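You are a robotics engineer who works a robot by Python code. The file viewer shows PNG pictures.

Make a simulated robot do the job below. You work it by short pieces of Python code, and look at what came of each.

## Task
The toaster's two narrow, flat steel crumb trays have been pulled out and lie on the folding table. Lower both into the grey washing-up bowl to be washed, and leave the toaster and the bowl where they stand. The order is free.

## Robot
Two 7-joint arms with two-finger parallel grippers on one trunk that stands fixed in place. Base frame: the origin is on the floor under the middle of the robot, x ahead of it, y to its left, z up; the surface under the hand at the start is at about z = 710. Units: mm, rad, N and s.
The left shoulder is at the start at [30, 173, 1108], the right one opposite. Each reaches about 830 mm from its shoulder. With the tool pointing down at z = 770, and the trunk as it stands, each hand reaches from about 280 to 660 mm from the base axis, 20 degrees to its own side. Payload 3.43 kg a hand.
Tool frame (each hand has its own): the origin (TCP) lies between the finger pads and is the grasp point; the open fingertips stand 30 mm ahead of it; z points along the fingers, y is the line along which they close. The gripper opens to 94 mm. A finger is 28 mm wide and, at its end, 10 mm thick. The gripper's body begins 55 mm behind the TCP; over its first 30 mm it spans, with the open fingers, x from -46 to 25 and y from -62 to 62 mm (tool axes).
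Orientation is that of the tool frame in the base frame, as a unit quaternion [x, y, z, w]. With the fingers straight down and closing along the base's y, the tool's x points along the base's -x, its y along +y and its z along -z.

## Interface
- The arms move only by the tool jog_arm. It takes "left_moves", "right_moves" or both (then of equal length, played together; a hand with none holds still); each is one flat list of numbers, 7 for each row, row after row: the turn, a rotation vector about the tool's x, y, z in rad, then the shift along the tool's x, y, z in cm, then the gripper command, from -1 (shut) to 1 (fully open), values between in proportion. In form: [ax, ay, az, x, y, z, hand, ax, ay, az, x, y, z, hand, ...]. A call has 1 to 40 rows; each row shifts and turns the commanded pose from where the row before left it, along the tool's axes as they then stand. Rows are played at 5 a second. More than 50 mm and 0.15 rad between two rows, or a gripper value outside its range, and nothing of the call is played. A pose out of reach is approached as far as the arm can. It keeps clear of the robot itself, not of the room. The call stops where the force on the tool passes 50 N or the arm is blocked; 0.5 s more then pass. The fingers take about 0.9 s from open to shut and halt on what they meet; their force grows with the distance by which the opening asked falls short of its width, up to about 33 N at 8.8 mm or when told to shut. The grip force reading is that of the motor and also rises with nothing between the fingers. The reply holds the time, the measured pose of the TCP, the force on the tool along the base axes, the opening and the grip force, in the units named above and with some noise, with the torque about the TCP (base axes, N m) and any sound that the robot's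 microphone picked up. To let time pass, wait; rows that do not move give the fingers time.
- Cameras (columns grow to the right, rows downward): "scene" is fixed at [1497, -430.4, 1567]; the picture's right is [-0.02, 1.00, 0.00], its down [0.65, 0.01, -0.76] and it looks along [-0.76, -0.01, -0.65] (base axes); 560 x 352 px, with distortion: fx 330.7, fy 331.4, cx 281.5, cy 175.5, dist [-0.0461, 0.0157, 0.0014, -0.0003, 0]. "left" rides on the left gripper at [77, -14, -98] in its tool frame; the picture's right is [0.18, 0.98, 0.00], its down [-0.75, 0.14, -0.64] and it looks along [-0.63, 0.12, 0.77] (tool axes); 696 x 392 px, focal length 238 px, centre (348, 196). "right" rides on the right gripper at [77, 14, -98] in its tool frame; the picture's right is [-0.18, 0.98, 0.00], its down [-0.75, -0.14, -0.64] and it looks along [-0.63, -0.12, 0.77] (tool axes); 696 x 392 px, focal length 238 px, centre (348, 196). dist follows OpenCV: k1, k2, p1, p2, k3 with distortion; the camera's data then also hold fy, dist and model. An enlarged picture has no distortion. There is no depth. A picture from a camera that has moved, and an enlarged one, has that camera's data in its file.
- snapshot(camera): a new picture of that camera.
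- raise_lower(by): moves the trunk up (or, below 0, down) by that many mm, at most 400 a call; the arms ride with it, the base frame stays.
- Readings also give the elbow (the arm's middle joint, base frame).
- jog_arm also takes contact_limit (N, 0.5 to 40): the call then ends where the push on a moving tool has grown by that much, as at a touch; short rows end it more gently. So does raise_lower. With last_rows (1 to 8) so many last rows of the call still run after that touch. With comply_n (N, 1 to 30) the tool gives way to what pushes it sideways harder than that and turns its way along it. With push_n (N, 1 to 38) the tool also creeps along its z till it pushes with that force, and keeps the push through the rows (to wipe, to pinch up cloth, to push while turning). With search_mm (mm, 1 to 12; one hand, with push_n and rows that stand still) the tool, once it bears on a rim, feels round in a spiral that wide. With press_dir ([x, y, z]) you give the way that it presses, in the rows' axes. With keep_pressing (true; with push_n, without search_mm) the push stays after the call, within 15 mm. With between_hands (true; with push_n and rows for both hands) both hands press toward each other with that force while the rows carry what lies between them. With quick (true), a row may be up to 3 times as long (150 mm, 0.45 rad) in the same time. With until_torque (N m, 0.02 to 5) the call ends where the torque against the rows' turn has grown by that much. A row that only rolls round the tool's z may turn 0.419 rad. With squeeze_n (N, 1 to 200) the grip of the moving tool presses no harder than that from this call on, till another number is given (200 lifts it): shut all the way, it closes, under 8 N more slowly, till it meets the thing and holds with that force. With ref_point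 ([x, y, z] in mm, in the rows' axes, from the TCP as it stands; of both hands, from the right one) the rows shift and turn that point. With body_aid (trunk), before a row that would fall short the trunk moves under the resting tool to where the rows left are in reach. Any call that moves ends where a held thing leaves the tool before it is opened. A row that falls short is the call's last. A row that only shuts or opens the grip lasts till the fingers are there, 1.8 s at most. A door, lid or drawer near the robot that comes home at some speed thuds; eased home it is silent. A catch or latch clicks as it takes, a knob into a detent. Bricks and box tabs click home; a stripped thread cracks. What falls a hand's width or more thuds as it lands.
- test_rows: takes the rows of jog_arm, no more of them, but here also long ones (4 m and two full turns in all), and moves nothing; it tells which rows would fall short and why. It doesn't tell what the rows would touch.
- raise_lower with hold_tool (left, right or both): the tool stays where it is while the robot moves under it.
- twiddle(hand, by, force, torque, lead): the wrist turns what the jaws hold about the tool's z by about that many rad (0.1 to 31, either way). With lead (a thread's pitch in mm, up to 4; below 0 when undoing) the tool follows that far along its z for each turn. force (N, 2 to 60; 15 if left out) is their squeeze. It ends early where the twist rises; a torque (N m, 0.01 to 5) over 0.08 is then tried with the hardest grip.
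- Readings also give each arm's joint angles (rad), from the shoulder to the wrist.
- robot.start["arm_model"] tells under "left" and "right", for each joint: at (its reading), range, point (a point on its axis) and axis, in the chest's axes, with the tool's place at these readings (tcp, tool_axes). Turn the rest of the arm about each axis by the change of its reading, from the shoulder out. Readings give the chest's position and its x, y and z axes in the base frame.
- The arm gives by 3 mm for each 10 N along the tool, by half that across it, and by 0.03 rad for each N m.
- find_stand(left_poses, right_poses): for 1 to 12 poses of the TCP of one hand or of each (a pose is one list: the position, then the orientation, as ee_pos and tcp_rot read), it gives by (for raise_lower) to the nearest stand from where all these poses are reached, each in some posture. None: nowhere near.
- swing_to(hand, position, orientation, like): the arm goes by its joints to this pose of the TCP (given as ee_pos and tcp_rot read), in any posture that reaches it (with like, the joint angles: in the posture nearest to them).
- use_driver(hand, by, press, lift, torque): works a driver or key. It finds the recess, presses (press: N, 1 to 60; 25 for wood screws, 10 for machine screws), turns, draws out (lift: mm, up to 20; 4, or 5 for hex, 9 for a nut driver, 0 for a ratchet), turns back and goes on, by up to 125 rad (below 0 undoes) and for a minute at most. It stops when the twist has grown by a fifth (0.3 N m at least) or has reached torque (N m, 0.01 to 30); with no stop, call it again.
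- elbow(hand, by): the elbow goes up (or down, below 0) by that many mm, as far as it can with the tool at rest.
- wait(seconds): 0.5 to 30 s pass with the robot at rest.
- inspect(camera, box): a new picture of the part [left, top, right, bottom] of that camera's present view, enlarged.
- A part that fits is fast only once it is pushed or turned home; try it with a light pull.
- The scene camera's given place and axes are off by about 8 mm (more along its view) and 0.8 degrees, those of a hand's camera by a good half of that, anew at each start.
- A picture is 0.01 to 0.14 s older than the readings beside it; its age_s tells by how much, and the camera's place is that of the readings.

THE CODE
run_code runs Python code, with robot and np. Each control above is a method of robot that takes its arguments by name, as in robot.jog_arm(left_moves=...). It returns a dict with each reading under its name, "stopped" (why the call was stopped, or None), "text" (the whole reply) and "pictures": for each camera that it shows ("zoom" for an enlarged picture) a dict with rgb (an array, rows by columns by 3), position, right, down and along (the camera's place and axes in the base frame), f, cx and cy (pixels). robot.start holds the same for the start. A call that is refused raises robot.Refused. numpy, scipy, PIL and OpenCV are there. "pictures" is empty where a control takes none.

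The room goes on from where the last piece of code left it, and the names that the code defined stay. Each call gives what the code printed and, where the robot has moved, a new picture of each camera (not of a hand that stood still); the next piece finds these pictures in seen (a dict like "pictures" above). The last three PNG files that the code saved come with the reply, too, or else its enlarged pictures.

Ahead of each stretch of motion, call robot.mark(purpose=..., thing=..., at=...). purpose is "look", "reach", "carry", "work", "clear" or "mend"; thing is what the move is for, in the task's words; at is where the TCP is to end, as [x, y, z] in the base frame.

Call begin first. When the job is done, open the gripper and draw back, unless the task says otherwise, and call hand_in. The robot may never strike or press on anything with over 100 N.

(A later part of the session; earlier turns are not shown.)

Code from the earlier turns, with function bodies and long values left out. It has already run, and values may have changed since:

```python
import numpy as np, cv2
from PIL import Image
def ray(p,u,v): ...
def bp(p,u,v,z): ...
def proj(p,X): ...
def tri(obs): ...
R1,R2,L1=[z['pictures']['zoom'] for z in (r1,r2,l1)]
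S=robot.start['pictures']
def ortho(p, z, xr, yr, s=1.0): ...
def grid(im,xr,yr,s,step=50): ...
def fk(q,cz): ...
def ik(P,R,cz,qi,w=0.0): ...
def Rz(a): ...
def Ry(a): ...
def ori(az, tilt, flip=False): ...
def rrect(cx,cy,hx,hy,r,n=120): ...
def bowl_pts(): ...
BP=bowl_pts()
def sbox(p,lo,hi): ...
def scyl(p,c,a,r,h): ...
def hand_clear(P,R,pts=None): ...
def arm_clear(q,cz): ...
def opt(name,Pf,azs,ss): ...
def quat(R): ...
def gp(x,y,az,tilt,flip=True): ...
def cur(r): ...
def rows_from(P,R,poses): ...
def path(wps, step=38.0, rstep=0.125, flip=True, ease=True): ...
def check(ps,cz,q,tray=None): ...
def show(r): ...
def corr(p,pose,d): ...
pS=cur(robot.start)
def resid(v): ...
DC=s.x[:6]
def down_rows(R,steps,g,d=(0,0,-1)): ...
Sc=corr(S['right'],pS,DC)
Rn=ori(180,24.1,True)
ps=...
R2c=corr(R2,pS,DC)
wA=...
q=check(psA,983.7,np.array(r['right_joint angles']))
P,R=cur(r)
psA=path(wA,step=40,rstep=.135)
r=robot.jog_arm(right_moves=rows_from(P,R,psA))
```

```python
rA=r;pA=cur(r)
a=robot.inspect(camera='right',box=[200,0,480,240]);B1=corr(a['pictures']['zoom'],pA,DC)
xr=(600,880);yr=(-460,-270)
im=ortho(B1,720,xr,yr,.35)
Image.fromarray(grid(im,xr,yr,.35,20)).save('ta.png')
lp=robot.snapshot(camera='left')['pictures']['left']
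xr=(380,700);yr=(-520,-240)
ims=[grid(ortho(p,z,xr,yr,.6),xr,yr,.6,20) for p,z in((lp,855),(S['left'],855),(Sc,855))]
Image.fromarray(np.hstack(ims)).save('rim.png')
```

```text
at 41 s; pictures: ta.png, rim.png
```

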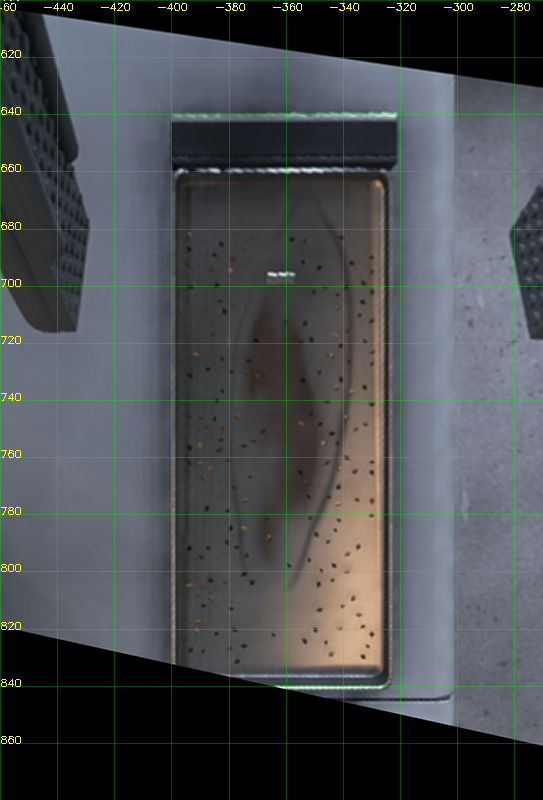

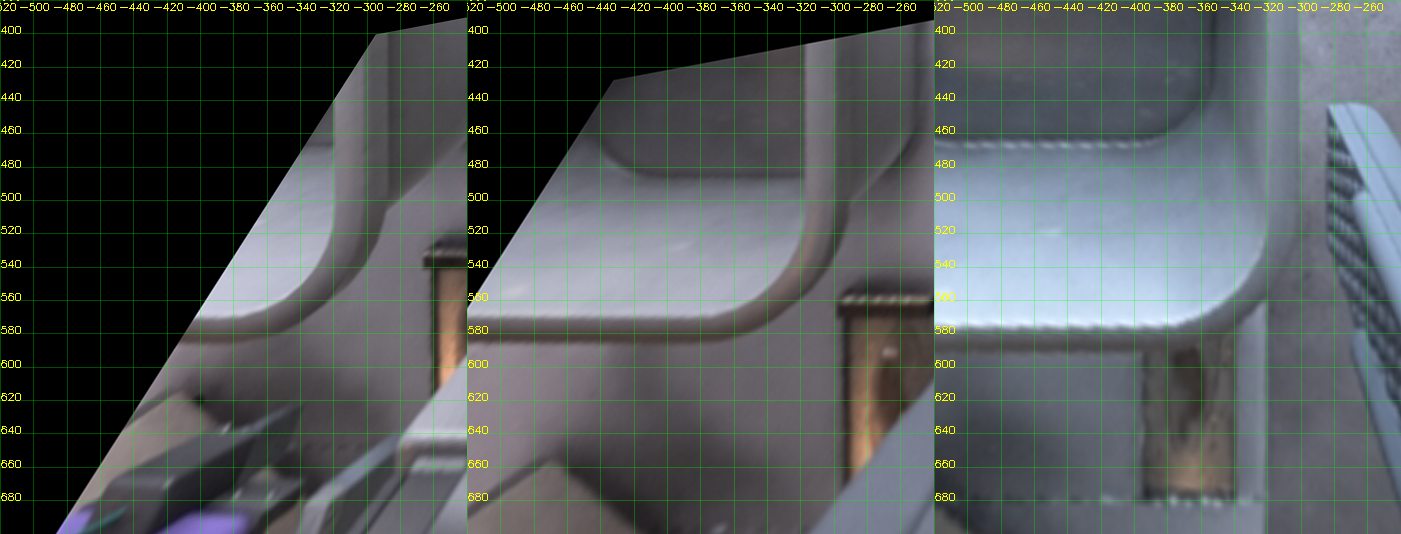

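```python
P,R=cur(r)
ps=path([(*P,-1,26,1),(705,-361.5,766,-1,26,1)],step=30)
rows=rows_from(P,R,ps)
r=robot.jog_arm(right_moves=rows);show(r)
a=robot.inspect(camera='right',box=[200,90,500,260]);A4c=corr(a['pictures']['zoom'],cur(r),DC)
xr=(620,800);yr=(-440,-280)
Image.fromarray(grid(ortho(A4c,720,xr,yr,.3),xr,yr,.3,20)).save('ta.png')
P,R=cur(r);print(P+R@[-14,-47,30],P+R@[-14,47,30])
```

```text
t 46.8 stop None P [ 704.2 -360.6  765.3] z-axis [0.436, -0.01, -0.9] y-axis [-0.013, -1.0, 0.005]
F [-0.1, 0.5, -0.2] T [0.01, 0.0, -0.02] gap 94.0 gf 0.1 q [0.164, 1.29, -0.565, 0.567, 0.426, 0.808, 2.677] elbow [340.5, -263.2, 1017.2] chest [0.5, 0.3, 983.7]
[ 705.3 -313.8  732. ] [ 704.1 -407.8  732.4]
at 48 s; pictures: scene, right, ta.png
```

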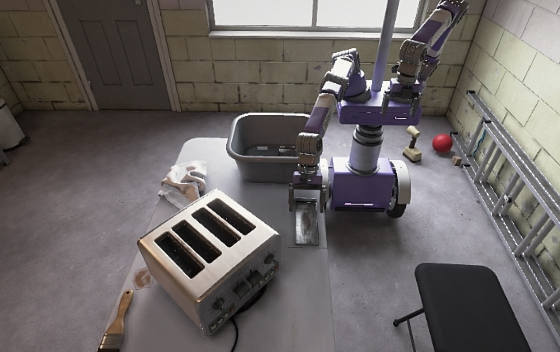

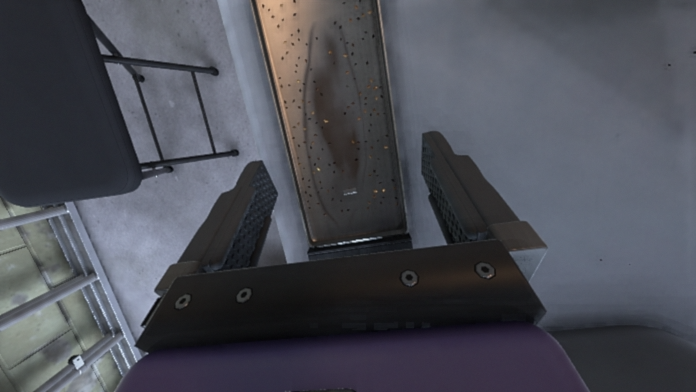

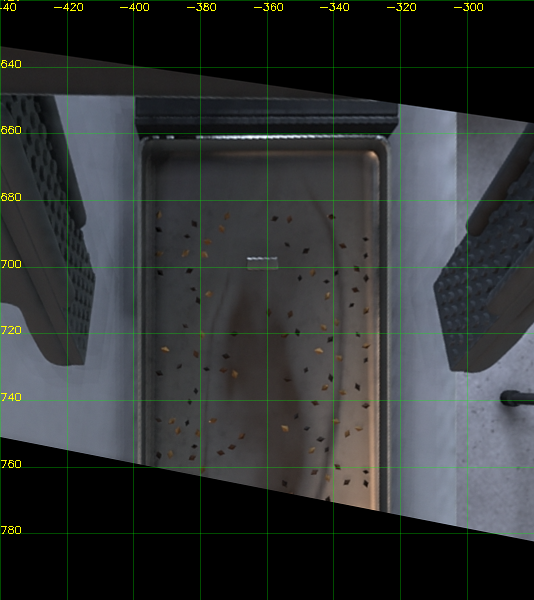

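```python
P,R=cur(r)
rows=down_rows(R,[5,5,4,3,2,2,2,2,2,2,1.5],1)+down_rows(R,[-1.0],1)
r=robot.jog_arm(right_moves=rows,contact_limit=3,last_rows=1);show(r)
print([l for l in r['text'].split('\n') if not l.startswith(('left','right_','chest','trunk'))])
if 740.5<r['right_ee_pos'][2]<745:
    r=robot.jog_arm(right_moves=[0,0,0,0,0,0,-1],squeeze_n=32);show(r)
```

```text
t 55.1 stop None P [ 705.7 -362.4  744.5] z-axis [0.436, -0.01, -0.9] y-axis [-0.013, -1.0, 0.005]
F [-0.3, 0.1, -0.2] T [0.01, -0.03, -0.05] gap 94.0 gf 0.0 q [0.187, 1.333, -0.559, 0.532, 0.429, 0.792, 2.672] elbow [340.2, -264.7, 1001.8] chest [0.5, 0.3, 983.7]
['time: 55.1', "right joints allow a turn about the tool's z of: [0.349, -5.934]", 'a touch in row 9; it went on from row 12']
t 56.7 stop None P [ 705.6 -362.4  744.4] z-axis [0.436, -0.01, -0.9] y-axis [-0.013, -1.0, 0.005]
F [0.2, -0.6, 0.3] T [0.0, -0.01, 0.0] gap 77.3 gf 33.3 q [0.187, 1.333, -0.559, 0.532, 0.429, 0.792, 2.672] elbow [340.2, -264.7, 1001.8] chest [0.5, 0.3, 983.7]
at 57 s; pictures: scene, right
```

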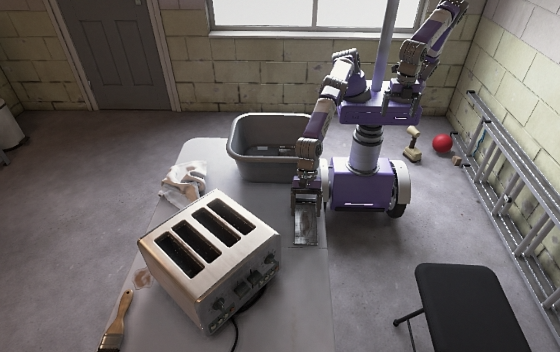

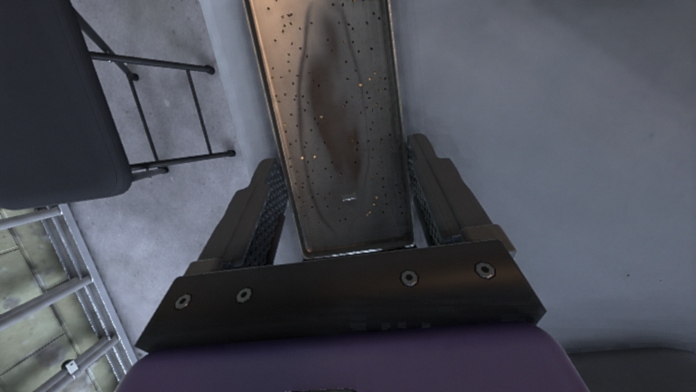

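```python
robot.mark(purpose='carry',thing='crumb tray beside the toaster',at=[401,-531,748])
G2=dict(seen);rG2=r
P,R=cur(r)
trayA=([-66,-40,-35],[138,40,-16],R.T@Rz(-.8))
ps=path([(*P,-.8,25.9,-1),(704,-362,770,-.8,25.9,-1),(699,-362,815,-.8,25.9,-1)],step=20)
q=check(ps,983.7,np.array(r['right_joint angles']),trayA)
r=robot.jog_arm(right_moves=rows_from(P,R,ps));show(r)
Image.fromarray(np.hstack([G2['right']['rgb'][:,200:500],seen['right']['rgb'][:,200:500]])).resize((1200,784),Image.LANCZOS).save('cmp.png')
```

```text
[ 705.3 -362.3  750.3] reach 617.0 err 0.0 link 20 q [ 0.19  1.32 -0.56  0.53  0.43  0.81  2.67]
[ 704.5 -362.   762.9] reach 615.0 err 0.0 link 25 q [ 0.17  1.29 -0.56  0.56  0.43  0.81  2.67]
[ 703.2 -362.   779.8] reach 613.0 err 0.0 link 31 q [ 0.15  1.25 -0.56  0.6   0.42  0.82  2.67]
[ 701.4 -362.   796.6] reach 611.0 err 0.0 plate 31 q [ 0.13  1.21 -0.57  0.63  0.42  0.83  2.67]
[ 699.8 -362.   809.1] reach 610.0 err 0.0 plate 33 q [ 0.12  1.18 -0.57  0.66  0.42  0.84  2.67]
[ 699. -362.  815.] reach 609.0 err 0.0 plate 35 q [ 0.11  1.17 -0.57  0.67  0.41  0.84  2.67]
t 60.6 stop stopped in row 6 (right hand): the held thing left the tool; the commanded pose is now the measured one P [ 697.6 -360.3  814.5] z-axis [0.439, -0.004, -0.899] y-axis [-0.018, -1.0, -0.004]
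F [-0.9, 0.9, -1.0] T [-0.03, 0.01, -0.02] gap 0.0 gf 22.9 q [0.112, 1.162, -0.571, 0.681, 0.414, 0.834, 2.665] elbow [333.0, -259.2, 1060.4] chest [0.5, 0.3, 983.7]
at 61 s; pictures: scene, right, cmp.png
```

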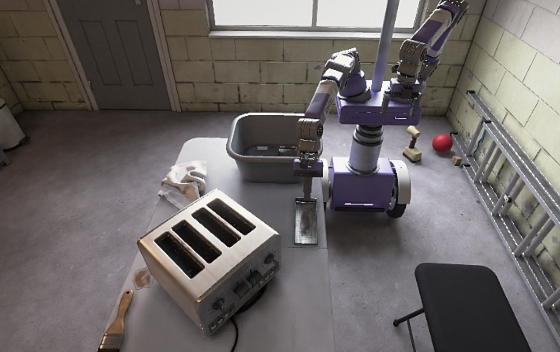

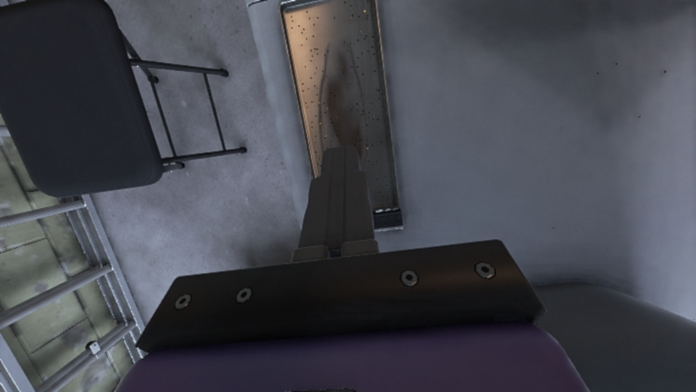

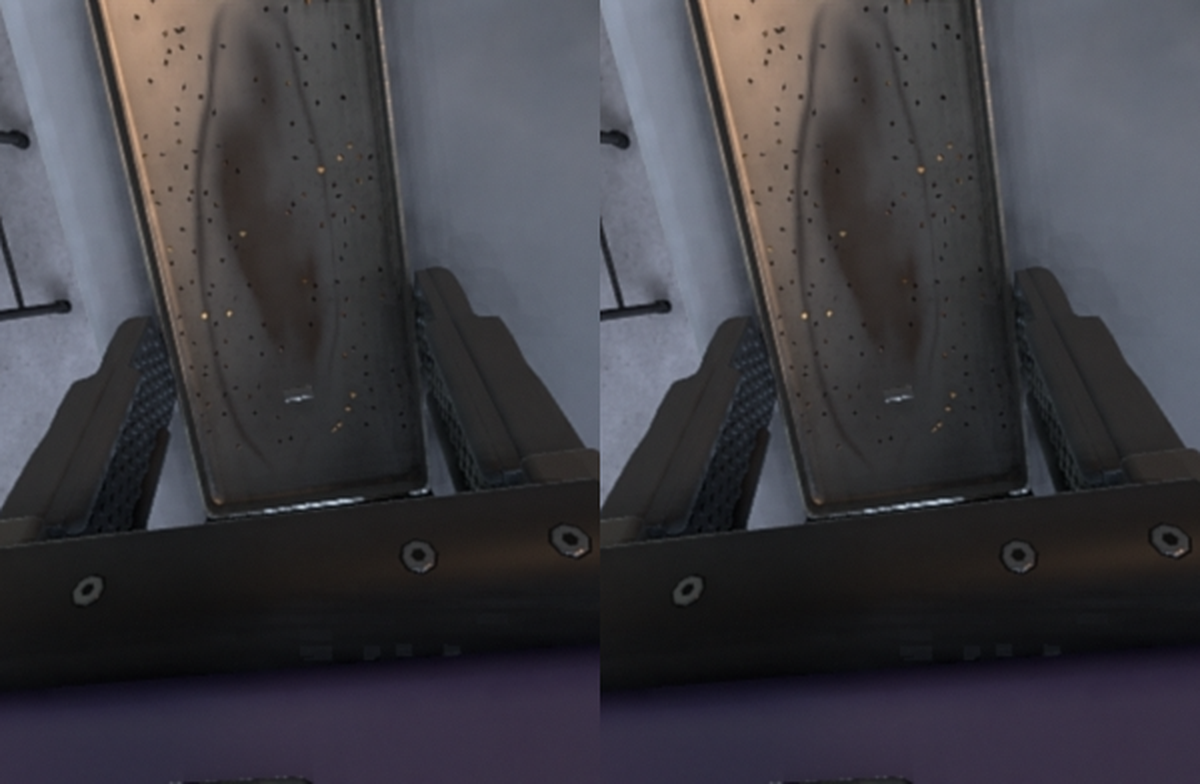

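```python
print(r['text'])
pA=cur(r)
a=robot.inspect(camera='right',box=[200,0,480,240]);B2=corr(a['pictures']['zoom'],pA,DC)
xr=(600,880);yr=(-460,-270)
Image.fromarray(np.hstack([grid(ortho(p,720,xr,yr,.35),xr,yr,.35,20) for p in (B1,B2)])).save('ta.png')
a=robot.inspect(camera='scene',box=[270,160,350,255]);Image.fromarray(a['pictures']['zoom']['rgb']).save('sc.png')
```

```text
time: 60.6
left_ee_pos: [429.0, -29.7, 983.3]
left_tcp_rot: [0.0, 1.0, 0.0, 0.0]
left_wrist_force: [0.1, -0.4, 0.1]
left_torque: [0.02, -0.04, 0.0]
left_finger_gap: 94.1
left_gripper_force: 0.1
left_joint angles: [-0.597, 0.578, -0.028, 1.559, -0.297, 1.215, 0.707]
left_elbow: [203.6, 151.6, 1257.1]
right_ee_pos: [697.6, -360.3, 814.5]
right_tcp_rot: [0.974, -0.009, 0.225, 0.0]
right_wrist_force: [-0.9, 0.9, -1.0]
right_torque: [-0.03, 0.01, -0.02]
right_finger_gap: 0.0
right_gripper_force: 22.9
right_joint angles: [0.112, 1.162, -0.571, 0.681, 0.414, 0.834, 2.665]
right_elbow: [333.0, -259.2, 1060.4]
right joints allow a turn about the tool's z of: [0.349, -6.109]
trunk travel left (down, up): [-101.0, 309.0]
chest position: [0.5, 0.3, 983.7]
chest axes: [[1.0, 0.0, 0.0], [0.0, 1.0, 0.0], [0.0, 0.0, 1.0]]
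stopped in row 6 (right hand): the held thing left the tool; the commanded pose is now the measured one
at 67 s; pictures: ta.png, sc.png
```

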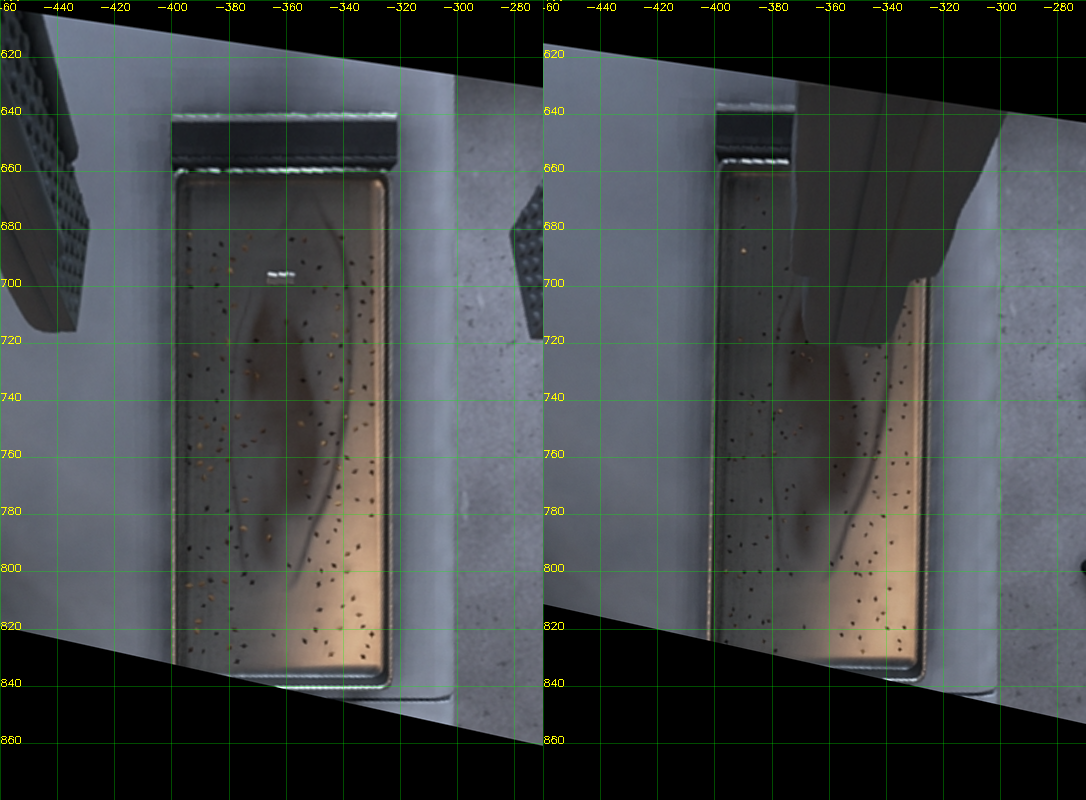

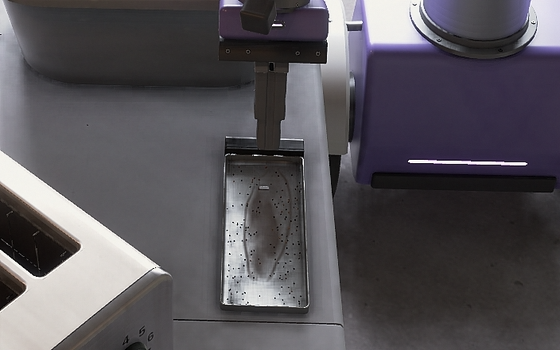

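```python
def arm_clear(q,cz):
    P,R,pts,axs=fk(q,cz);d=hand_clear(P,R)
    d['link']=scyl((BP-P)@R,np.array([0,0,-150.]),np.array([0,0,1.]),38,35).min()
    d['wrist']=scyl(BP,pts[5],axs[5],38,42).min()
    d['fore']=scyl(BP,pts[5]-axs[4]*150,axs[4],40,130).min()
    d['elbow']=(np.linalg.norm(BP-pts[3],axis=1)-65).min()
    return d
qn=np.array(r['right_joint angles'])
P,R=cur(r)
for x,tilt,az in[(728,32,-3),(733,33.5,-3),(733,34,-3),(733,35,-3),(733,34,-6),(738,36,-3)]:
    Pg,Rg=gp(x,-362.5,az,tilt);Pg[2]-=1.5
    print('--',x,tilt,az,robot.test_rows(right_moves=rows_from(P,R,path([(*P,-1,26,1),(*Pg,az,tilt,1)])))['text'])
    qq=check([(Pg,Rg,1)],983.7,qn);print({k:round(v) for k,v in arm_clear(qq,983.7).items()})
    Pp=np.array([436-(741-x),-531,Pg[2]+3])
    tr=([-102+741-x,-40,-34],[102+741-x,40,-16],ori(0,tilt,True).T)
    ps=path([(*Pg,az,tilt,1),(710,-362,900,az,tilt,1),(600,-420,935,0,tilt,1),(Pp[0],-531,900,0,tilt,1),(*Pp,0,tilt,1)])
    q_=qq
    for p_,R_,g_ in ps[:-1]: q_,e=ik(p_,R_,983.7,q_)
    q_=check(ps[-1:],983.7,q_,tr);print({k:round(v) for k,v in arm_clear(q_,983.7).items()})
```

```text
-- 728 32 -3 every row is in reach
[ 728.  -362.5  742.4] reach 621.0 err 0.0 wrist 15 q [ 0.21  1.4  -0.55  0.42  0.45  0.72  2.71]
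{'fing': 113, 'rail': 88, 'body': 52, 'plate': 67, 'link': 22, 'cam': 123, 'wrist': 15, 'fore': 27, 'elbow': 61}
[ 423.  -531.   745.4] reach 461.0 err 0.0 wrist 10 q [ 0.82  0.63 -0.11  1.71  1.01  0.35  1.27]
{'fing': 30, 'rail': 39, 'body': 43, 'plate': 37, 'link': 17, 'cam': 70, 'wrist': 10, 'fore': 53, 'elbow': 245}
-- 733 33.5 -3 every row is in reach
[ 733.  -362.5  742.2] reach 622.0 err 0.0 wrist 12 q [ 0.22  1.41 -0.54  0.4   0.46  0.7   2.71]
{'fing': 117, 'rail': 92, 'body': 56, 'plate': 72, 'link': 22, 'cam': 125, 'wrist': 12, 'fore': 24, 'elbow': 55}
[ 428.  -531.   745.2] reach 462.0 err 0.0 wrist 8 q [ 0.85  0.63 -0.07  1.7   1.05  0.34  1.21]
{'fing': 30, 'rail': 39, 'body': 45, 'plate': 40, 'link': 17, 'cam': 70, 'wrist': 8, 'fore': 50, 'elbow': 244}
-- 733 34 -3 every row is in reach
[ 733.  -362.5  742.2] reach 620.0 err 0.0 wrist 10 q [ 0.22  1.39 -0.53  0.44  0.46  0.67  2.69]
{'fing': 117, 'rail': 92, 'body': 55, 'plate': 72, 'link': 20, 'cam': 123, 'wrist': 10, 'fore': 23, 'elbow': 61}
[ 428.  -531.   745.2] reach 461.0 err 0.0 wrist 6 q [ 0.86  0.63 -0.06  1.71  1.07  0.34  1.19]
{'fing': 30, 'rail': 39, 'body': 44, 'plate': 39, 'link': 15, 'cam': 70, 'wrist': 6, 'fore': 49, 'elbow': 244}
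-- 733 35 -3 every row is in reach
[ 733.  -362.5  742.1] reach 618.0 err 0.0 wrist 7 q [ 0.21  1.37 -0.51  0.51  0.47  0.62  2.65]
{'fing': 117, 'rail': 92, 'body': 55, 'plate': 72, 'link': 17, 'cam': 121, 'wrist': 7, 'fore': 21, 'elbow': 70}
[ 428.  -531.   745.1] reach 460.0 err 0.0 wrist 3 q [ 0.88  0.63 -0.04  1.71  1.12  0.34  1.13]
{'fing': 30, 'rail': 39, 'body': 43, 'plate': 38, 'link': 12, 'cam': 70, 'wrist': 3, 'fore': 48, 'elbow': 244}
-- 733 34 -6 every row is in reach
[ 733.  -362.5  742.2] reach 619.0 err 0.0 wrist 11 q [ 0.19  1.39 -0.56  0.48  0.46  0.65  2.76]
{'fing': 115, 'rail': 90, 'body': 53, 'plate': 72, 'link': 21, 'cam': 123, 'wrist': 11, 'fore': 25, 'elbow': 68}
[ 428.  -531.   745.2] reach 461.0 err 0.0 wrist 6 q [ 0.86  0.63 -0.06  1.71  1.07  0.34  1.19]
{'fing': 30, 'rail': 39, 'body': 44, 'plate': 39, 'link': 15, 'cam': 70, 'wrist': 6, 'fore': 49, 'elbow': 244}
-- 738 36 -3 every row is in reach
[ 738.  -362.5  742. ] reach 620.0 err 0.0 wrist 5 q [ 0.22  1.39 -0.51  0.45  0.47  0.63  2.66]
{'fing': 121, 'rail': 96, 'body': 59, 'plate': 77, 'link': 18, 'cam': 124, 'wrist': 5, 'fore': 19, 'elbow': 61}
[ 433. -531.  745.] reach 462.0 err 0.0 wrist 2 q [ 0.9   0.64 -0.    1.71  1.14  0.33  1.1 ]
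{'fing': 30, 'rail': 38, 'body': 46, 'plate': 42, 'link': 13, 'cam': 70, 'wrist': 2, 'fore': 45, 'elbow': 242}
at 80 s; pictures: scene
```

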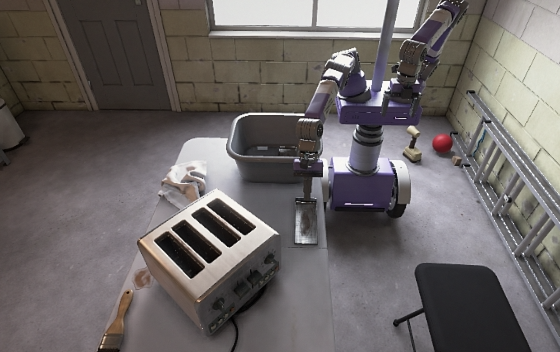

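```python
robot.mark(purpose='mend',thing='crumb tray beside the toaster',at=[731.5,-362.5,742])
P,R=cur(r)
ps=path([(*P,-1,26,1),(718,-361.5,795,-2.5,31,1),(730.5,-362.5,764,-3.5,33.3,1)],step=16,rstep=.05)
q=check(ps,983.7,qn)
r=robot.jog_arm(right_moves=rows_from(P,R,ps));show(r)
a=robot.inspect(camera='right',box=[180,0,520,260]);A4c=corr(a['pictures']['zoom'],cur(r),DC)
xr=(630,860);yr=(-440,-280)
Image.fromarray(grid(ortho(A4c,719,xr,yr,.3),xr,yr,.3,20)).save('ta.png')
P,R=cur(r);print(P+R@[-14,-47,30],P+R@[-14,47,30])
```

```text
[ 700.5 -360.5  812.5] reach 607.0 err 0.0 plate 34 q [ 0.11  1.16 -0.57  0.69  0.42  0.81  2.67]
[ 706.8 -360.8  807.7] reach 608.0 err 0.0 plate 35 q [ 0.12  1.18 -0.56  0.68  0.43  0.77  2.67]
[ 715.2 -361.3  799. ] reach 610.0 err 0.0 plate 40 q [ 0.13  1.21 -0.55  0.65  0.44  0.73  2.67]
[ 721.8 -361.8  788.5] reach 612.0 err 0.0 link 41 q [ 0.15  1.24 -0.55  0.62  0.45  0.71  2.67]
[ 726.9 -362.2  777.2] reach 615.0 err 0.0 link 37 q [ 0.16  1.28 -0.54  0.57  0.45  0.69  2.68]
[ 729.6 -362.4  768.3] reach 617.0 err 0.0 link 34 q [ 0.18  1.31 -0.54  0.54  0.46  0.68  2.69]
[ 730.5 -362.5  764. ] reach 618.0 err 0.0 wrist 32 q [ 0.18  1.33 -0.54  0.52  0.46  0.68  2.7 ]
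t 83.5 stop None P [ 730.3 -363.8  764.7] z-axis [0.546, -0.027, -0.837] y-axis [-0.057, -0.998, -0.004]
F [0.4, 0.3, -0.3] T [0.02, -0.02, 0.02] gap 93.8 gf 0.1 q [0.19, 1.337, -0.539, 0.497, 0.457, 0.698, 2.693] elbow [338.2, -265.7, 1001.2] chest [0.5, 0.3, 983.7]
[ 737.7 -317.   732.1] [ 732.3 -410.8  731.7]
at 84 s; pictures: scene, right, ta.png
```

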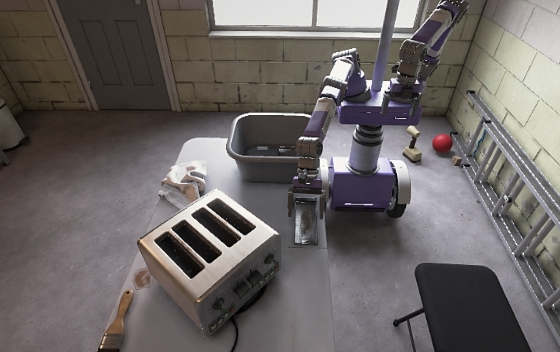

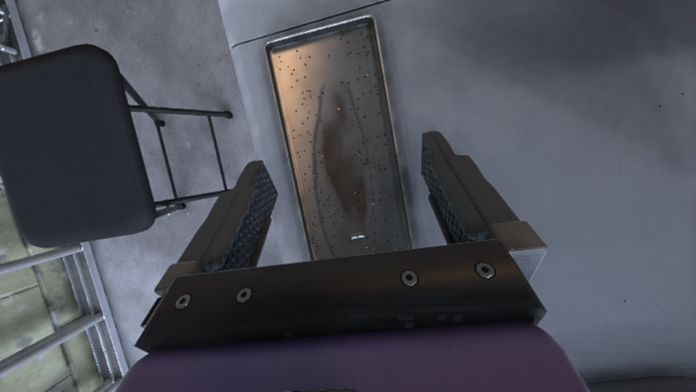

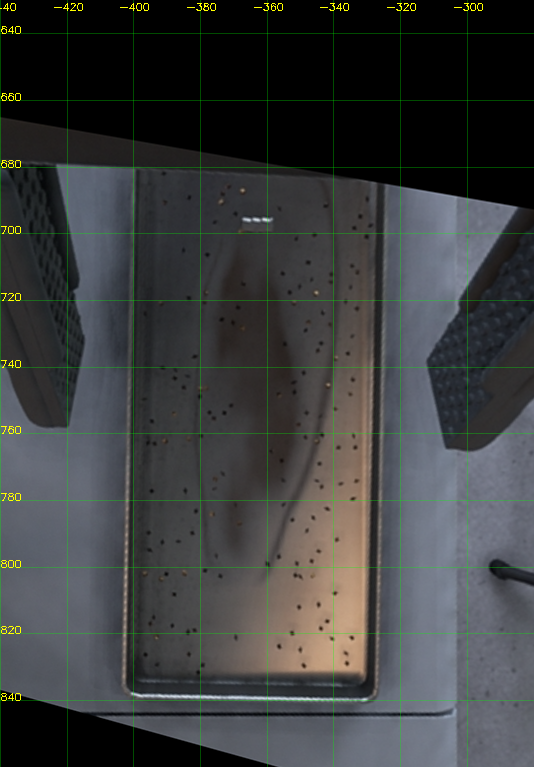

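```python
P,R=cur(r)
rows=down_rows(R,[5,5,4],1,d=(0.08,0.03,-1))+down_rows(R,[3,2,2,2,2,2,2,1.5],1)
r=robot.jog_arm(right_moves=rows,contact_limit=3);show(r)
P,R=cur(r);print(P+R@[-14,-47,30],P+R@[-14,47,30])
a=robot.inspect(camera='right',box=[200,90,500,260])
```

```text
t 91.2 stop stopped in row 8 (right hand): the force on the tool changed by as much as was asked; the commanded pose now lies on the row's line, as far along as the tool got P [ 730.9 -363.2  741.6] z-axis [0.546, -0.029, -0.837] y-axis [-0.056, -0.998, -0.002]
F [-0.8, -0.1, 0.7] T [-0.03, 0.01, -0.04] gap 93.8 gf 0.0 q [0.222, 1.41, -0.545, 0.401, 0.456, 0.71, 2.714] elbow [339.8, -266.4, 973.4] chest [0.4, 0.3, 983.7]
[ 738.2 -316.5  708.9] [ 732.9 -410.3  708.7]
at 92 s; pictures: scene, right, 111_zoom.png
```

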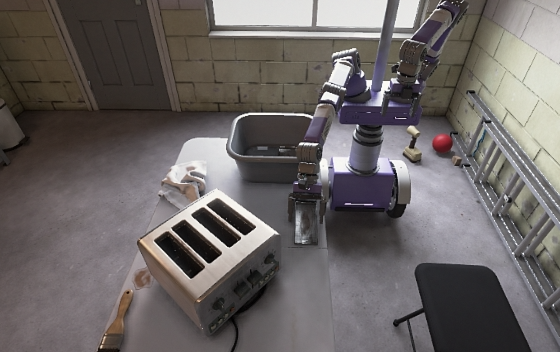

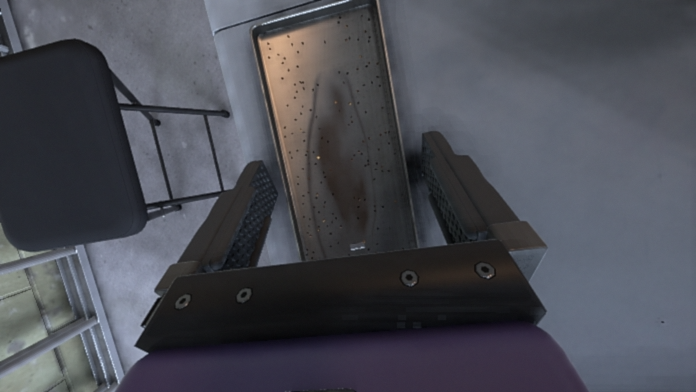

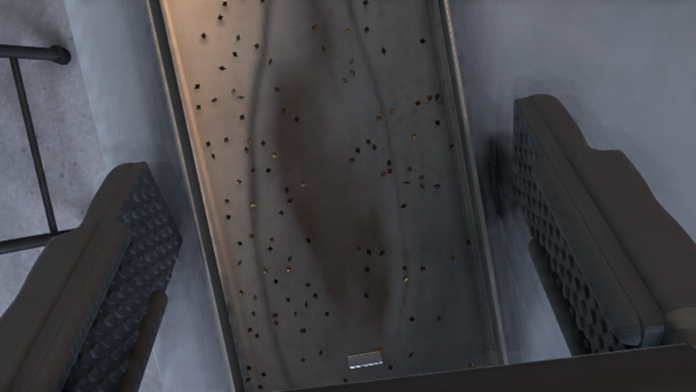

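```python
r=robot.jog_arm(right_moves=[0,0,0,0,0,0,-1],squeeze_n=25);show(r)
rG3=r
g0=robot.inspect(camera='right',box=[180,0,520,270])['pictures']['zoom']
robot.mark(purpose='carry',thing='crumb tray beside the toaster',at=[428,-531,746])
P,R=cur(r)
r=robot.jog_arm(right_moves=down_rows(R,[2,4,5,5,4],-1,d=(-.08,0,-1))[:0]+down_rows(R,[2,4,5,5,4],-1,d=(-.08,0,1)));show(r)
g1=robot.inspect(camera='right',box=[180,0,520,270])['pictures']['zoom']
```

```text
t 97.7 stop None P [ 731.  -363.1  741.6] z-axis [0.546, -0.027, -0.837] y-axis [-0.055, -0.998, -0.004]
F [0.5, -0.8, -0.1] T [-0.06, -0.02, -0.01] gap 77.6 gf 15.4 q [0.222, 1.408, -0.543, 0.403, 0.456, 0.709, 2.712] elbow [337.7, -266.7, 977.0] chest [0.5, 0.3, 983.7]
t 99.8 stop None P [ 729.5 -362.2  762.8] z-axis [0.546, -0.029, -0.837] y-axis [-0.056, -0.998, -0.002]
F [0.0, -0.3, -0.4] T [0.02, 0.04, 0.03] gap 77.6 gf 23.0 q [0.188, 1.337, -0.539, 0.503, 0.456, 0.693, 2.693] elbow [340.5, -261.7, 998.4] chest [0.5, 0.3, 983.7]
at 101 s; pictures: scene, right, 114_zoom.png, 116_zoom.png
```

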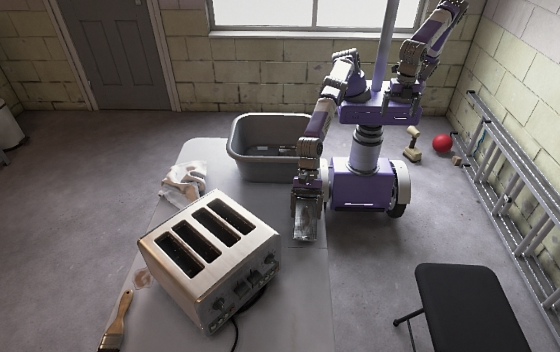

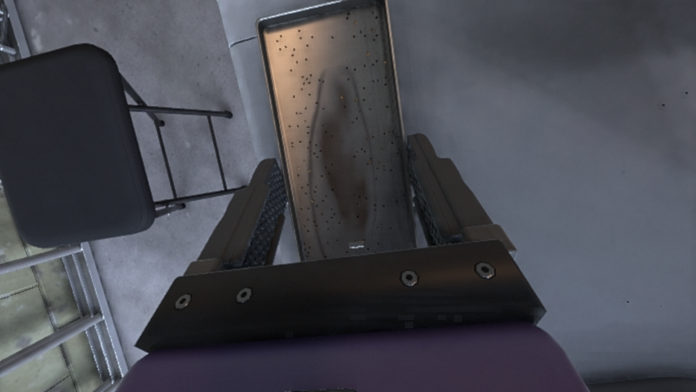

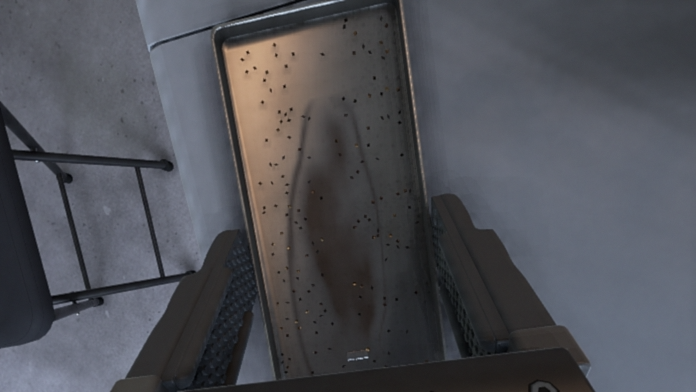

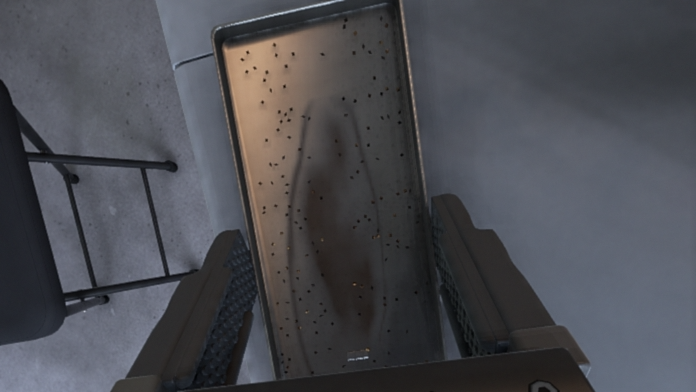

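```python
P,R=cur(r)
trayA=([-92,-40,-33],[111,40,-14],R.T@Rz(-3.2))
wD=[(*P,-3.2,33.1,-1),(719,-362,840,-3.2,33.1,-1),(700,-366,912,-3.2,33.1,-1),(600,-425,940,-2,33.1,-1),(470,-512,932,0,33.1,-1),(433,-531,880,0,33.1,-1),(430,-531,805,0,33.1,-1)]
psD=path(wD,step=24,rstep=.1)
q=check(psD,983.7,np.array(r['right_joint angles']),trayA)
rows=rows_from(P,R,psD)
t=robot.test_rows(right_moves=rows)['text'];print(t)
if 'every row is in reach' in t:
    r=robot.jog_arm(right_moves=rows);show(r)
```

```text
[ 728.9 -362.1  770.8] reach 616.0 err 0.0 link 35 q [ 0.17  1.3  -0.54  0.55  0.45  0.68  2.69]
[ 727.1 -362.1  787.8] reach 614.0 err 0.0 link 42 q [ 0.15  1.26 -0.54  0.6   0.45  0.69  2.68]
[ 724.  -362.   810.5] reach 610.0 err 0.0 plate 46 q [ 0.12  1.2  -0.55  0.65  0.45  0.7   2.68]
[ 720.2 -362.   833. ] reach 607.0 err 0.0 tray 45 q [ 0.1   1.14 -0.56  0.7   0.44  0.71  2.68]
[ 716.3 -362.2  855.5] reach 604.0 err 0.0 tray 33 q [ 0.08  1.1  -0.57  0.73  0.43  0.73  2.68]
[ 712.1 -363.   878. ] reach 603.0 err 0.0 tray 29 q [ 0.06  1.05 -0.58  0.75  0.42  0.76  2.68]
[ 706.3 -364.4  900.1] reach 600.0 err 0.0 tray 26 q [ 0.04  1.   -0.59  0.78  0.41  0.78  2.69]
[ 693.1 -368.6  917.5] reach 592.0 err 0.0 tray 28 q [ 0.01  0.93 -0.59  0.87  0.41  0.77  2.66]
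[ 674.6 -378.4  926.3] reach 580.0 err 0.0 tray 31 q [ 0.    0.85 -0.59  0.98  0.4   0.73  2.62]
[ 655.7 -389.8  932.2] reach 568.0 err 0.0 tray 37 q [ 0.01  0.78 -0.58  1.08  0.4   0.71  2.57]
[ 636.6 -401.8  936.4] reach 557.0 err 0.0 tray 41 q [ 0.02  0.72 -0.57  1.17  0.4   0.68  2.51]
[ 617.5 -413.9  939.1] reach 546.0 err 0.0 tray 44 q [ 0.03  0.66 -0.56  1.24  0.4   0.66  2.46]
[ 598.2 -426.1  940. ] reach 535.0 err 0.0 tray 45 q [ 0.06  0.6  -0.55  1.31  0.41  0.64  2.41]
[ 579.  -438.6  939.8] reach 525.0 err 0.0 tray 45 q [ 0.09  0.55 -0.53  1.37  0.42  0.63  2.35]
[ 560.1 -451.5  939.4] reach 517.0 err 0.0 tray 44 q [ 0.13  0.51 -0.52  1.42  0.43  0.62  2.29]
[ 541.4 -464.6  938.6] reach 509.0 err 0.0 tray 44 q [ 0.17  0.47 -0.51  1.46  0.44  0.62  2.23]
[ 522.7 -477.7  937.6] reach 503.0 err 0.0 tray 42 q [ 0.21  0.43 -0.49  1.5   0.46  0.62  2.16]
[ 503.9 -490.6  936.2] reach 497.0 err 0.0 tray 41 q [ 0.26  0.4  -0.48  1.53  0.48  0.63  2.09]
[ 484.9 -503.1  934.1] reach 491.0 err 0.0 tray 39 q [ 0.31  0.37 -0.47  1.56  0.51  0.64  2.03]
[ 465.5 -514.5  930.5] reach 485.0 err 0.0 tray 35 q [ 0.36  0.35 -0.46  1.59  0.54  0.64  1.96]
[ 449.8 -522.9  916.4] reach 477.0 err 0.0 tray 27 q [ 0.42  0.34 -0.44  1.63  0.59  0.62  1.87]
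[ 438.2 -528.8  897.6] reach 471.0 err 0.0 tray 24 q [ 0.48  0.36 -0.41  1.66  0.65  0.6   1.78]
[ 432.6 -531.   875.8] reach 465.0 err 0.0 tray 26 q [ 0.53  0.38 -0.37  1.69  0.71  0.56  1.69]
[ 431.2 -531.   853. ] reach 462.0 err 0.0 tray 24 q [ 0.58  0.42 -0.33  1.71  0.77  0.52  1.61]
[ 430.3 -531.   830.1] reach 460.0 err 0.0 tray 22 q [ 0.63  0.46 -0.29  1.72  0.83  0.48  1.53]
[ 430. -531.  813.] reach 459.0 err 0.0 tray 19 q [ 0.67  0.49 -0.25  1.72  0.88  0.45  1.47]
[ 430. -531.  805.] reach 459.0 err 0.0 tray 18 q [ 0.69  0.51 -0.23  1.72  0.9   0.44  1.44]
every row is in reach
t 111.5 stop None P [ 431.5 -530.5  805.1] z-axis [0.547, -0.006, -0.837] y-axis [-0.007, -1.0, 0.002]
F [0.6, -1.2, -0.3] T [-0.01, 0.0, 0.04] gap 77.5 gf 22.7 q [0.682, 0.506, -0.239, 1.724, 0.915, 0.429, 1.433] elbow [171.5, -380.9, 1190.8] chest [0.6, 0.2, 983.7]
at 112 s; pictures: scene, right
```

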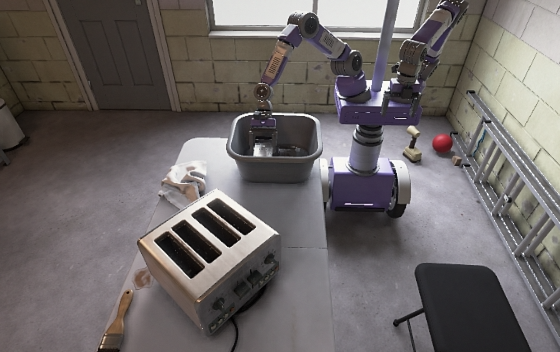

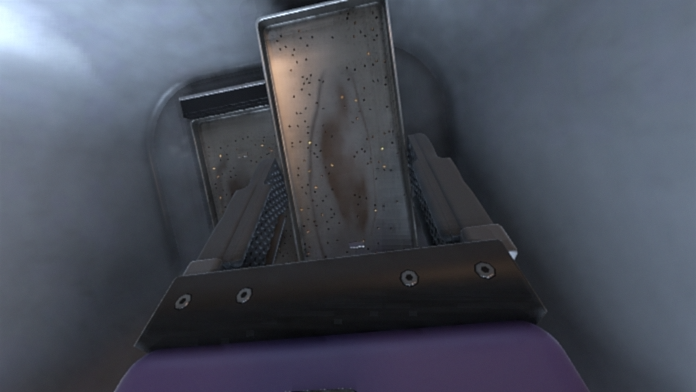

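```python
pc=corr(seen['right'],cur(r),DC)
xr=(340,600);yr=(-660,-320)
Image.fromarray(np.hstack([grid(ortho(pc,z,xr,yr,.5),xr,yr,.5,20) for z in (714,724)])).save('fl.png')
P,R=cur(r)
print('held far corners',bp(pc,256,20,P[2]-23),bp(pc,385,-9,P[2]-23))
qq=np.array(r['right_joint angles'])
for x,tl in((430,33.1),(431,32.5)):
    q=check(path([(*P,0,33.1,-1),(x,-531,745,0,tl,-1)],step=30)[-2:],983.7,qq,trayA);print({k:round(v) for k,v in arm_clear(q,983.7).items()})
```

```text
held far corners [ 536.6 -494.6  782.1] [ 535.5 -568.9  782.1]
[ 430.2 -530.9  751.6] reach 463.0 err 0.0 tray 9 q [ 0.81  0.62 -0.12  1.7   1.03  0.36  1.26]
[ 430. -531.  745.] reach 464.0 err 0.0 tray 10 q [ 0.82  0.64 -0.1   1.69  1.05  0.35  1.23]
{'fing': 30, 'rail': 39, 'body': 48, 'plate': 42, 'link': 20, 'cam': 70, 'wrist': 10, 'fore': 51, 'elbow': 242}
[ 431.1 -530.9  751.6] reach 465.0 err 0.0 tray 9 q [ 0.79  0.62 -0.14  1.69  1.01  0.36  1.29]
[ 431. -531.  745.] reach 466.0 err 0.0 tray 9 q [ 0.8   0.64 -0.12  1.69  1.02  0.36  1.27]
{'fing': 30, 'rail': 39, 'body': 50, 'plate': 44, 'link': 22, 'cam': 70, 'wrist': 13, 'fore': 52, 'elbow': 241}
at 112 s; pictures: fl.png
```

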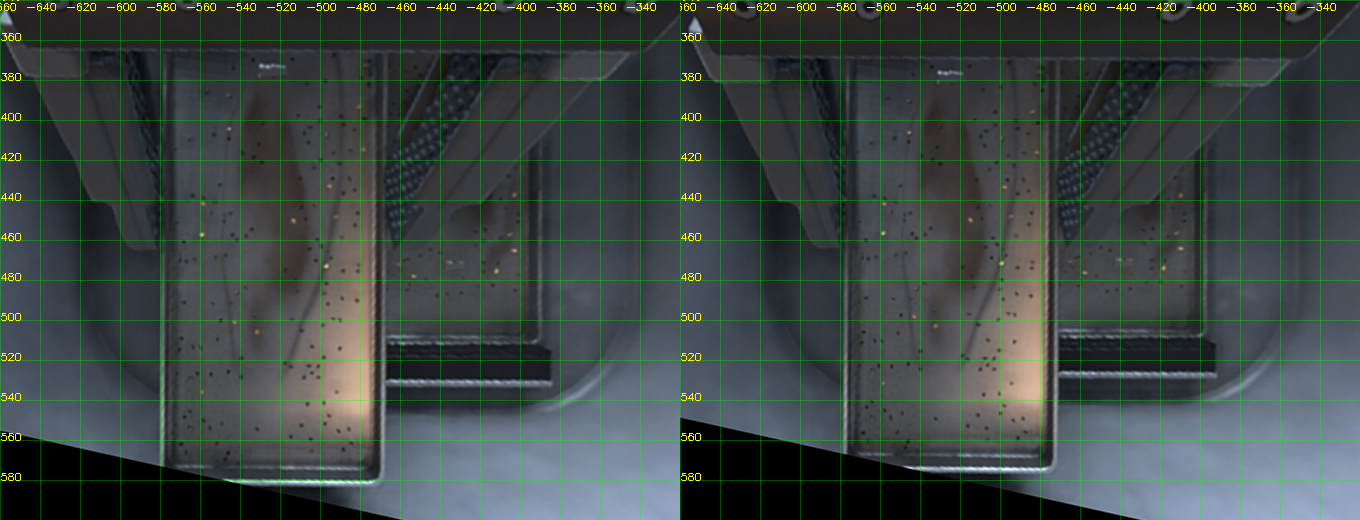

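```python
P,R=cur(r)
Rn=ori(0,33.0,True)
ps=[(np.array([430.5,-531,793]),Rn,-1),(np.array([429.5,-531,780]),Rn,-1)]+[(np.array([429.5,-531,z]),Rn,-1) for z in (769,761,756,752,749,747,745,743,741,739,737)]
r=robot.jog_arm(right_moves=rows_from(P,R,ps),contact_limit=3);show(r)
P,R=cur(r);print(P+R@[-14,-39,30],P+R@[-14,39,30])
```

```text
t 120.1 stop stopped in row 10 (right hand): the force on the tool changed by as much as was asked; the commanded pose now lies on the row's line, as far along as the tool got P [ 429.3 -531.   746. ] z-axis [0.547, 0.001, -0.837] y-axis [0.002, -1.0, 0.001]
F [-0.4, -0.6, -0.7] T [0.02, 0.01, 0.01] gap 77.5 gf 22.3 q [0.819, 0.632, -0.106, 1.7, 1.056, 0.354, 1.223] elbow [178.6, -405.1, 1155.6] chest [0.5, 0.3, 983.7]
[ 433.9 -492.   713.2] [ 434.  -570.   713.2]
at 120 s; pictures: scene, right
```

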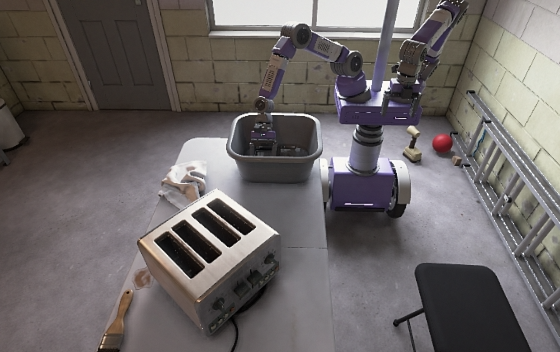

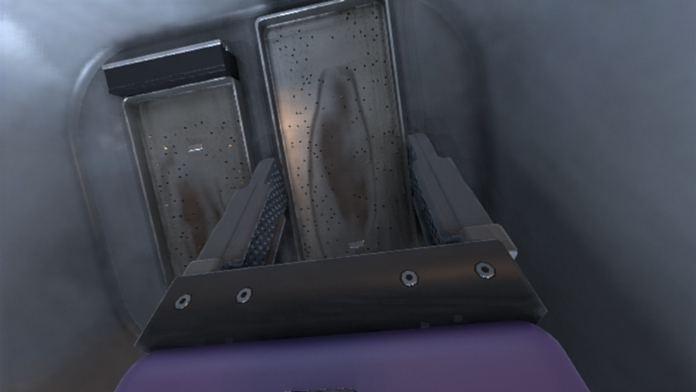

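```python
robot.mark(purpose='clear',thing='crumb tray beside the toaster',at=[455,-495,1010])
r=robot.jog_arm(right_moves=[0,0,0,0,0,0,0.82]);show(r)
assert r['right_finger_gap']>82
P,R=cur(r)
ps=path([(*P,0,33.1,.82),(431,-531,785,0,33.1,.82),(442,-522,890,0,33.1,1),(455,-495,1010,0,33.1,1)],step=36)
q=check(ps,983.7,np.array(r['right_joint angles']))
r=robot.jog_arm(right_moves=rows_from(P,R,ps));show(r)
a=robot.inspect(camera='right',box=[200,40,500,270])
a=robot.snapshot(camera='scene')['pictures']['scene']
Image.fromarray(np.vstack([S['scene']['rgb'][100:,80:360],a['rgb'][100:,80:360]])).resize((700,1260),Image.LANCZOS).save('end.png')
```

```text
t 121.9 stop None P [ 429.3 -531.   746. ] z-axis [0.547, 0.001, -0.837] y-axis [0.002, -1.0, 0.001]
F [0.0, 0.1, 0.0] T [0.05, 0.03, 0.03] gap 85.3 gf 0.0 q [0.819, 0.632, -0.108, 1.7, 1.056, 0.354, 1.223] elbow [178.6, -405.1, 1155.6] chest [0.5, 0.3, 983.7]
[ 429.7 -531.   757.5] reach 462.0 err 0.0 wrist 20 q [ 0.79  0.61 -0.14  1.7   1.03  0.37  1.27]
[ 430.8 -531.   782. ] reach 461.0 err 0.0 fing 34 q [ 0.73  0.56 -0.2   1.71  0.97  0.41  1.36]
[ 433.4 -530.   814.7] reach 461.0 err 0.0 fing 41 q [ 0.65  0.49 -0.27  1.71  0.88  0.46  1.48]
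[ 437.  -527.1  847.2] reach 462.0 err 0.0 fing 49 q [ 0.57  0.44 -0.33  1.7   0.79  0.5   1.6 ]
[ 440.8 -523.3  879.5] reach 465.0 err 0.0 fing 58 q [ 0.49  0.38 -0.39  1.69  0.7   0.55  1.72]
[ 444.3 -518.8  911.8] reach 470.0 err 0.0 fing 68 q [ 0.42  0.33 -0.44  1.67  0.6   0.6   1.84]
[ 447.8 -512.6  943.8] reach 475.0 err 0.0 fing 88 q [ 0.34  0.29 -0.48  1.64  0.51  0.65  1.96]
[ 451.2 -504.8  975.5] reach 482.0 err 0.0 fing 115 q [ 0.28  0.24 -0.5   1.61  0.42  0.71  2.07]
[ 453.8 -498.3  999.1] reach 488.0 err 0.0 fing 137 q [ 0.23  0.21 -0.52  1.58  0.35  0.75  2.16]
[ 455. -495. 1010.] reach 491.0 err 0.0 fing 148 q [ 0.21  0.2  -0.52  1.56  0.32  0.77  2.2 ]
t 125.2 stop None P [ 455.1 -494.4 1012.3] z-axis [0.541, 0.004, -0.841] y-axis [0.003, -1.0, -0.003]
F [-0.6, -0.4, -0.1] T [-0.01, 0.0, 0.0] gap 93.4 gf 0.0 q [0.169, 0.202, -0.562, 1.557, 0.328, 0.782, 2.192] elbow [119.8, -310.2, 1262.8] chest [0.5, 0.3, 983.7]
at 127 s; pictures: scene, right, end.png
```

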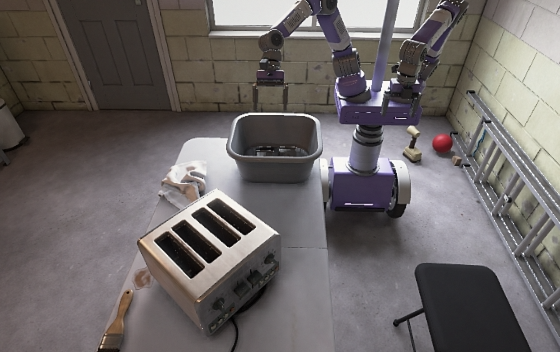

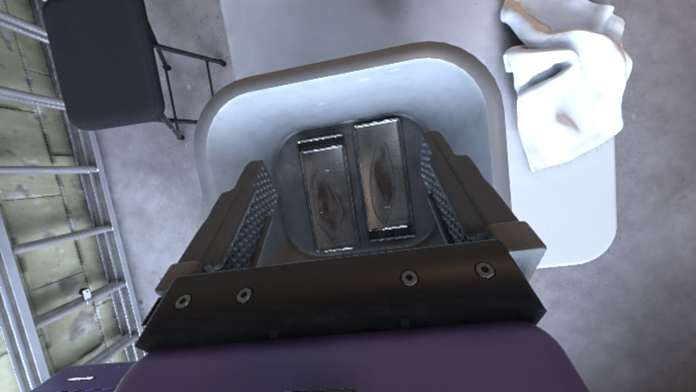

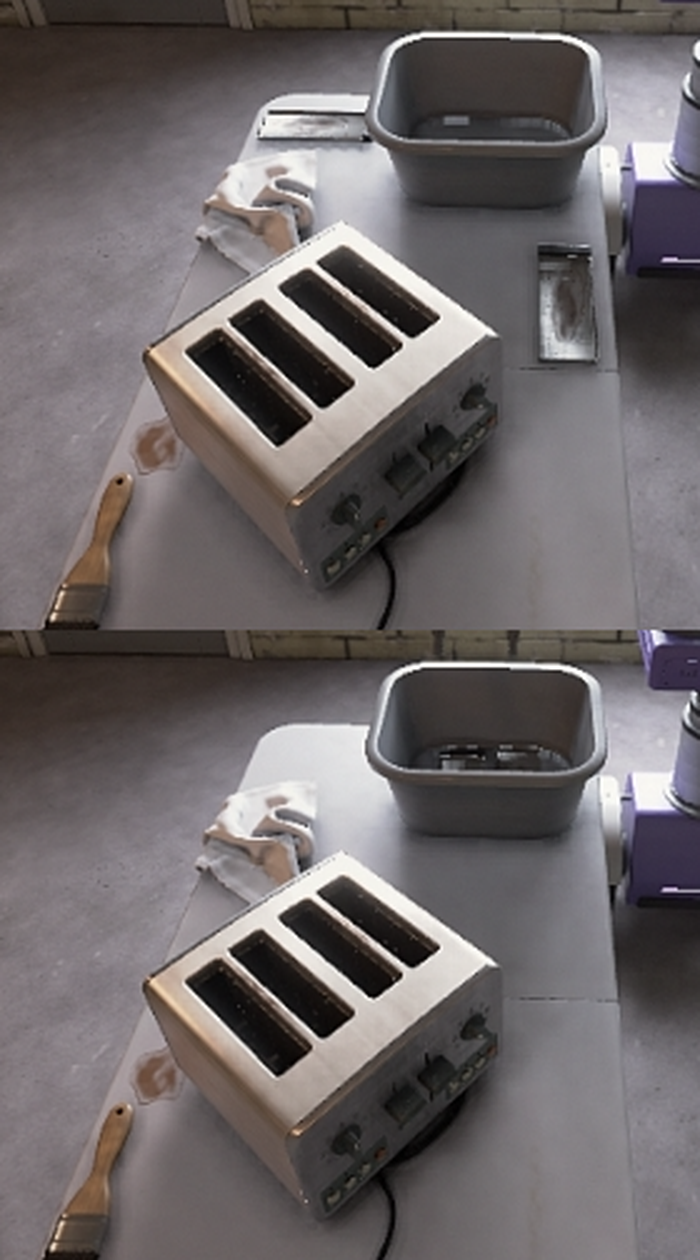

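Request:
hand_in()

```text
Handed in.
```

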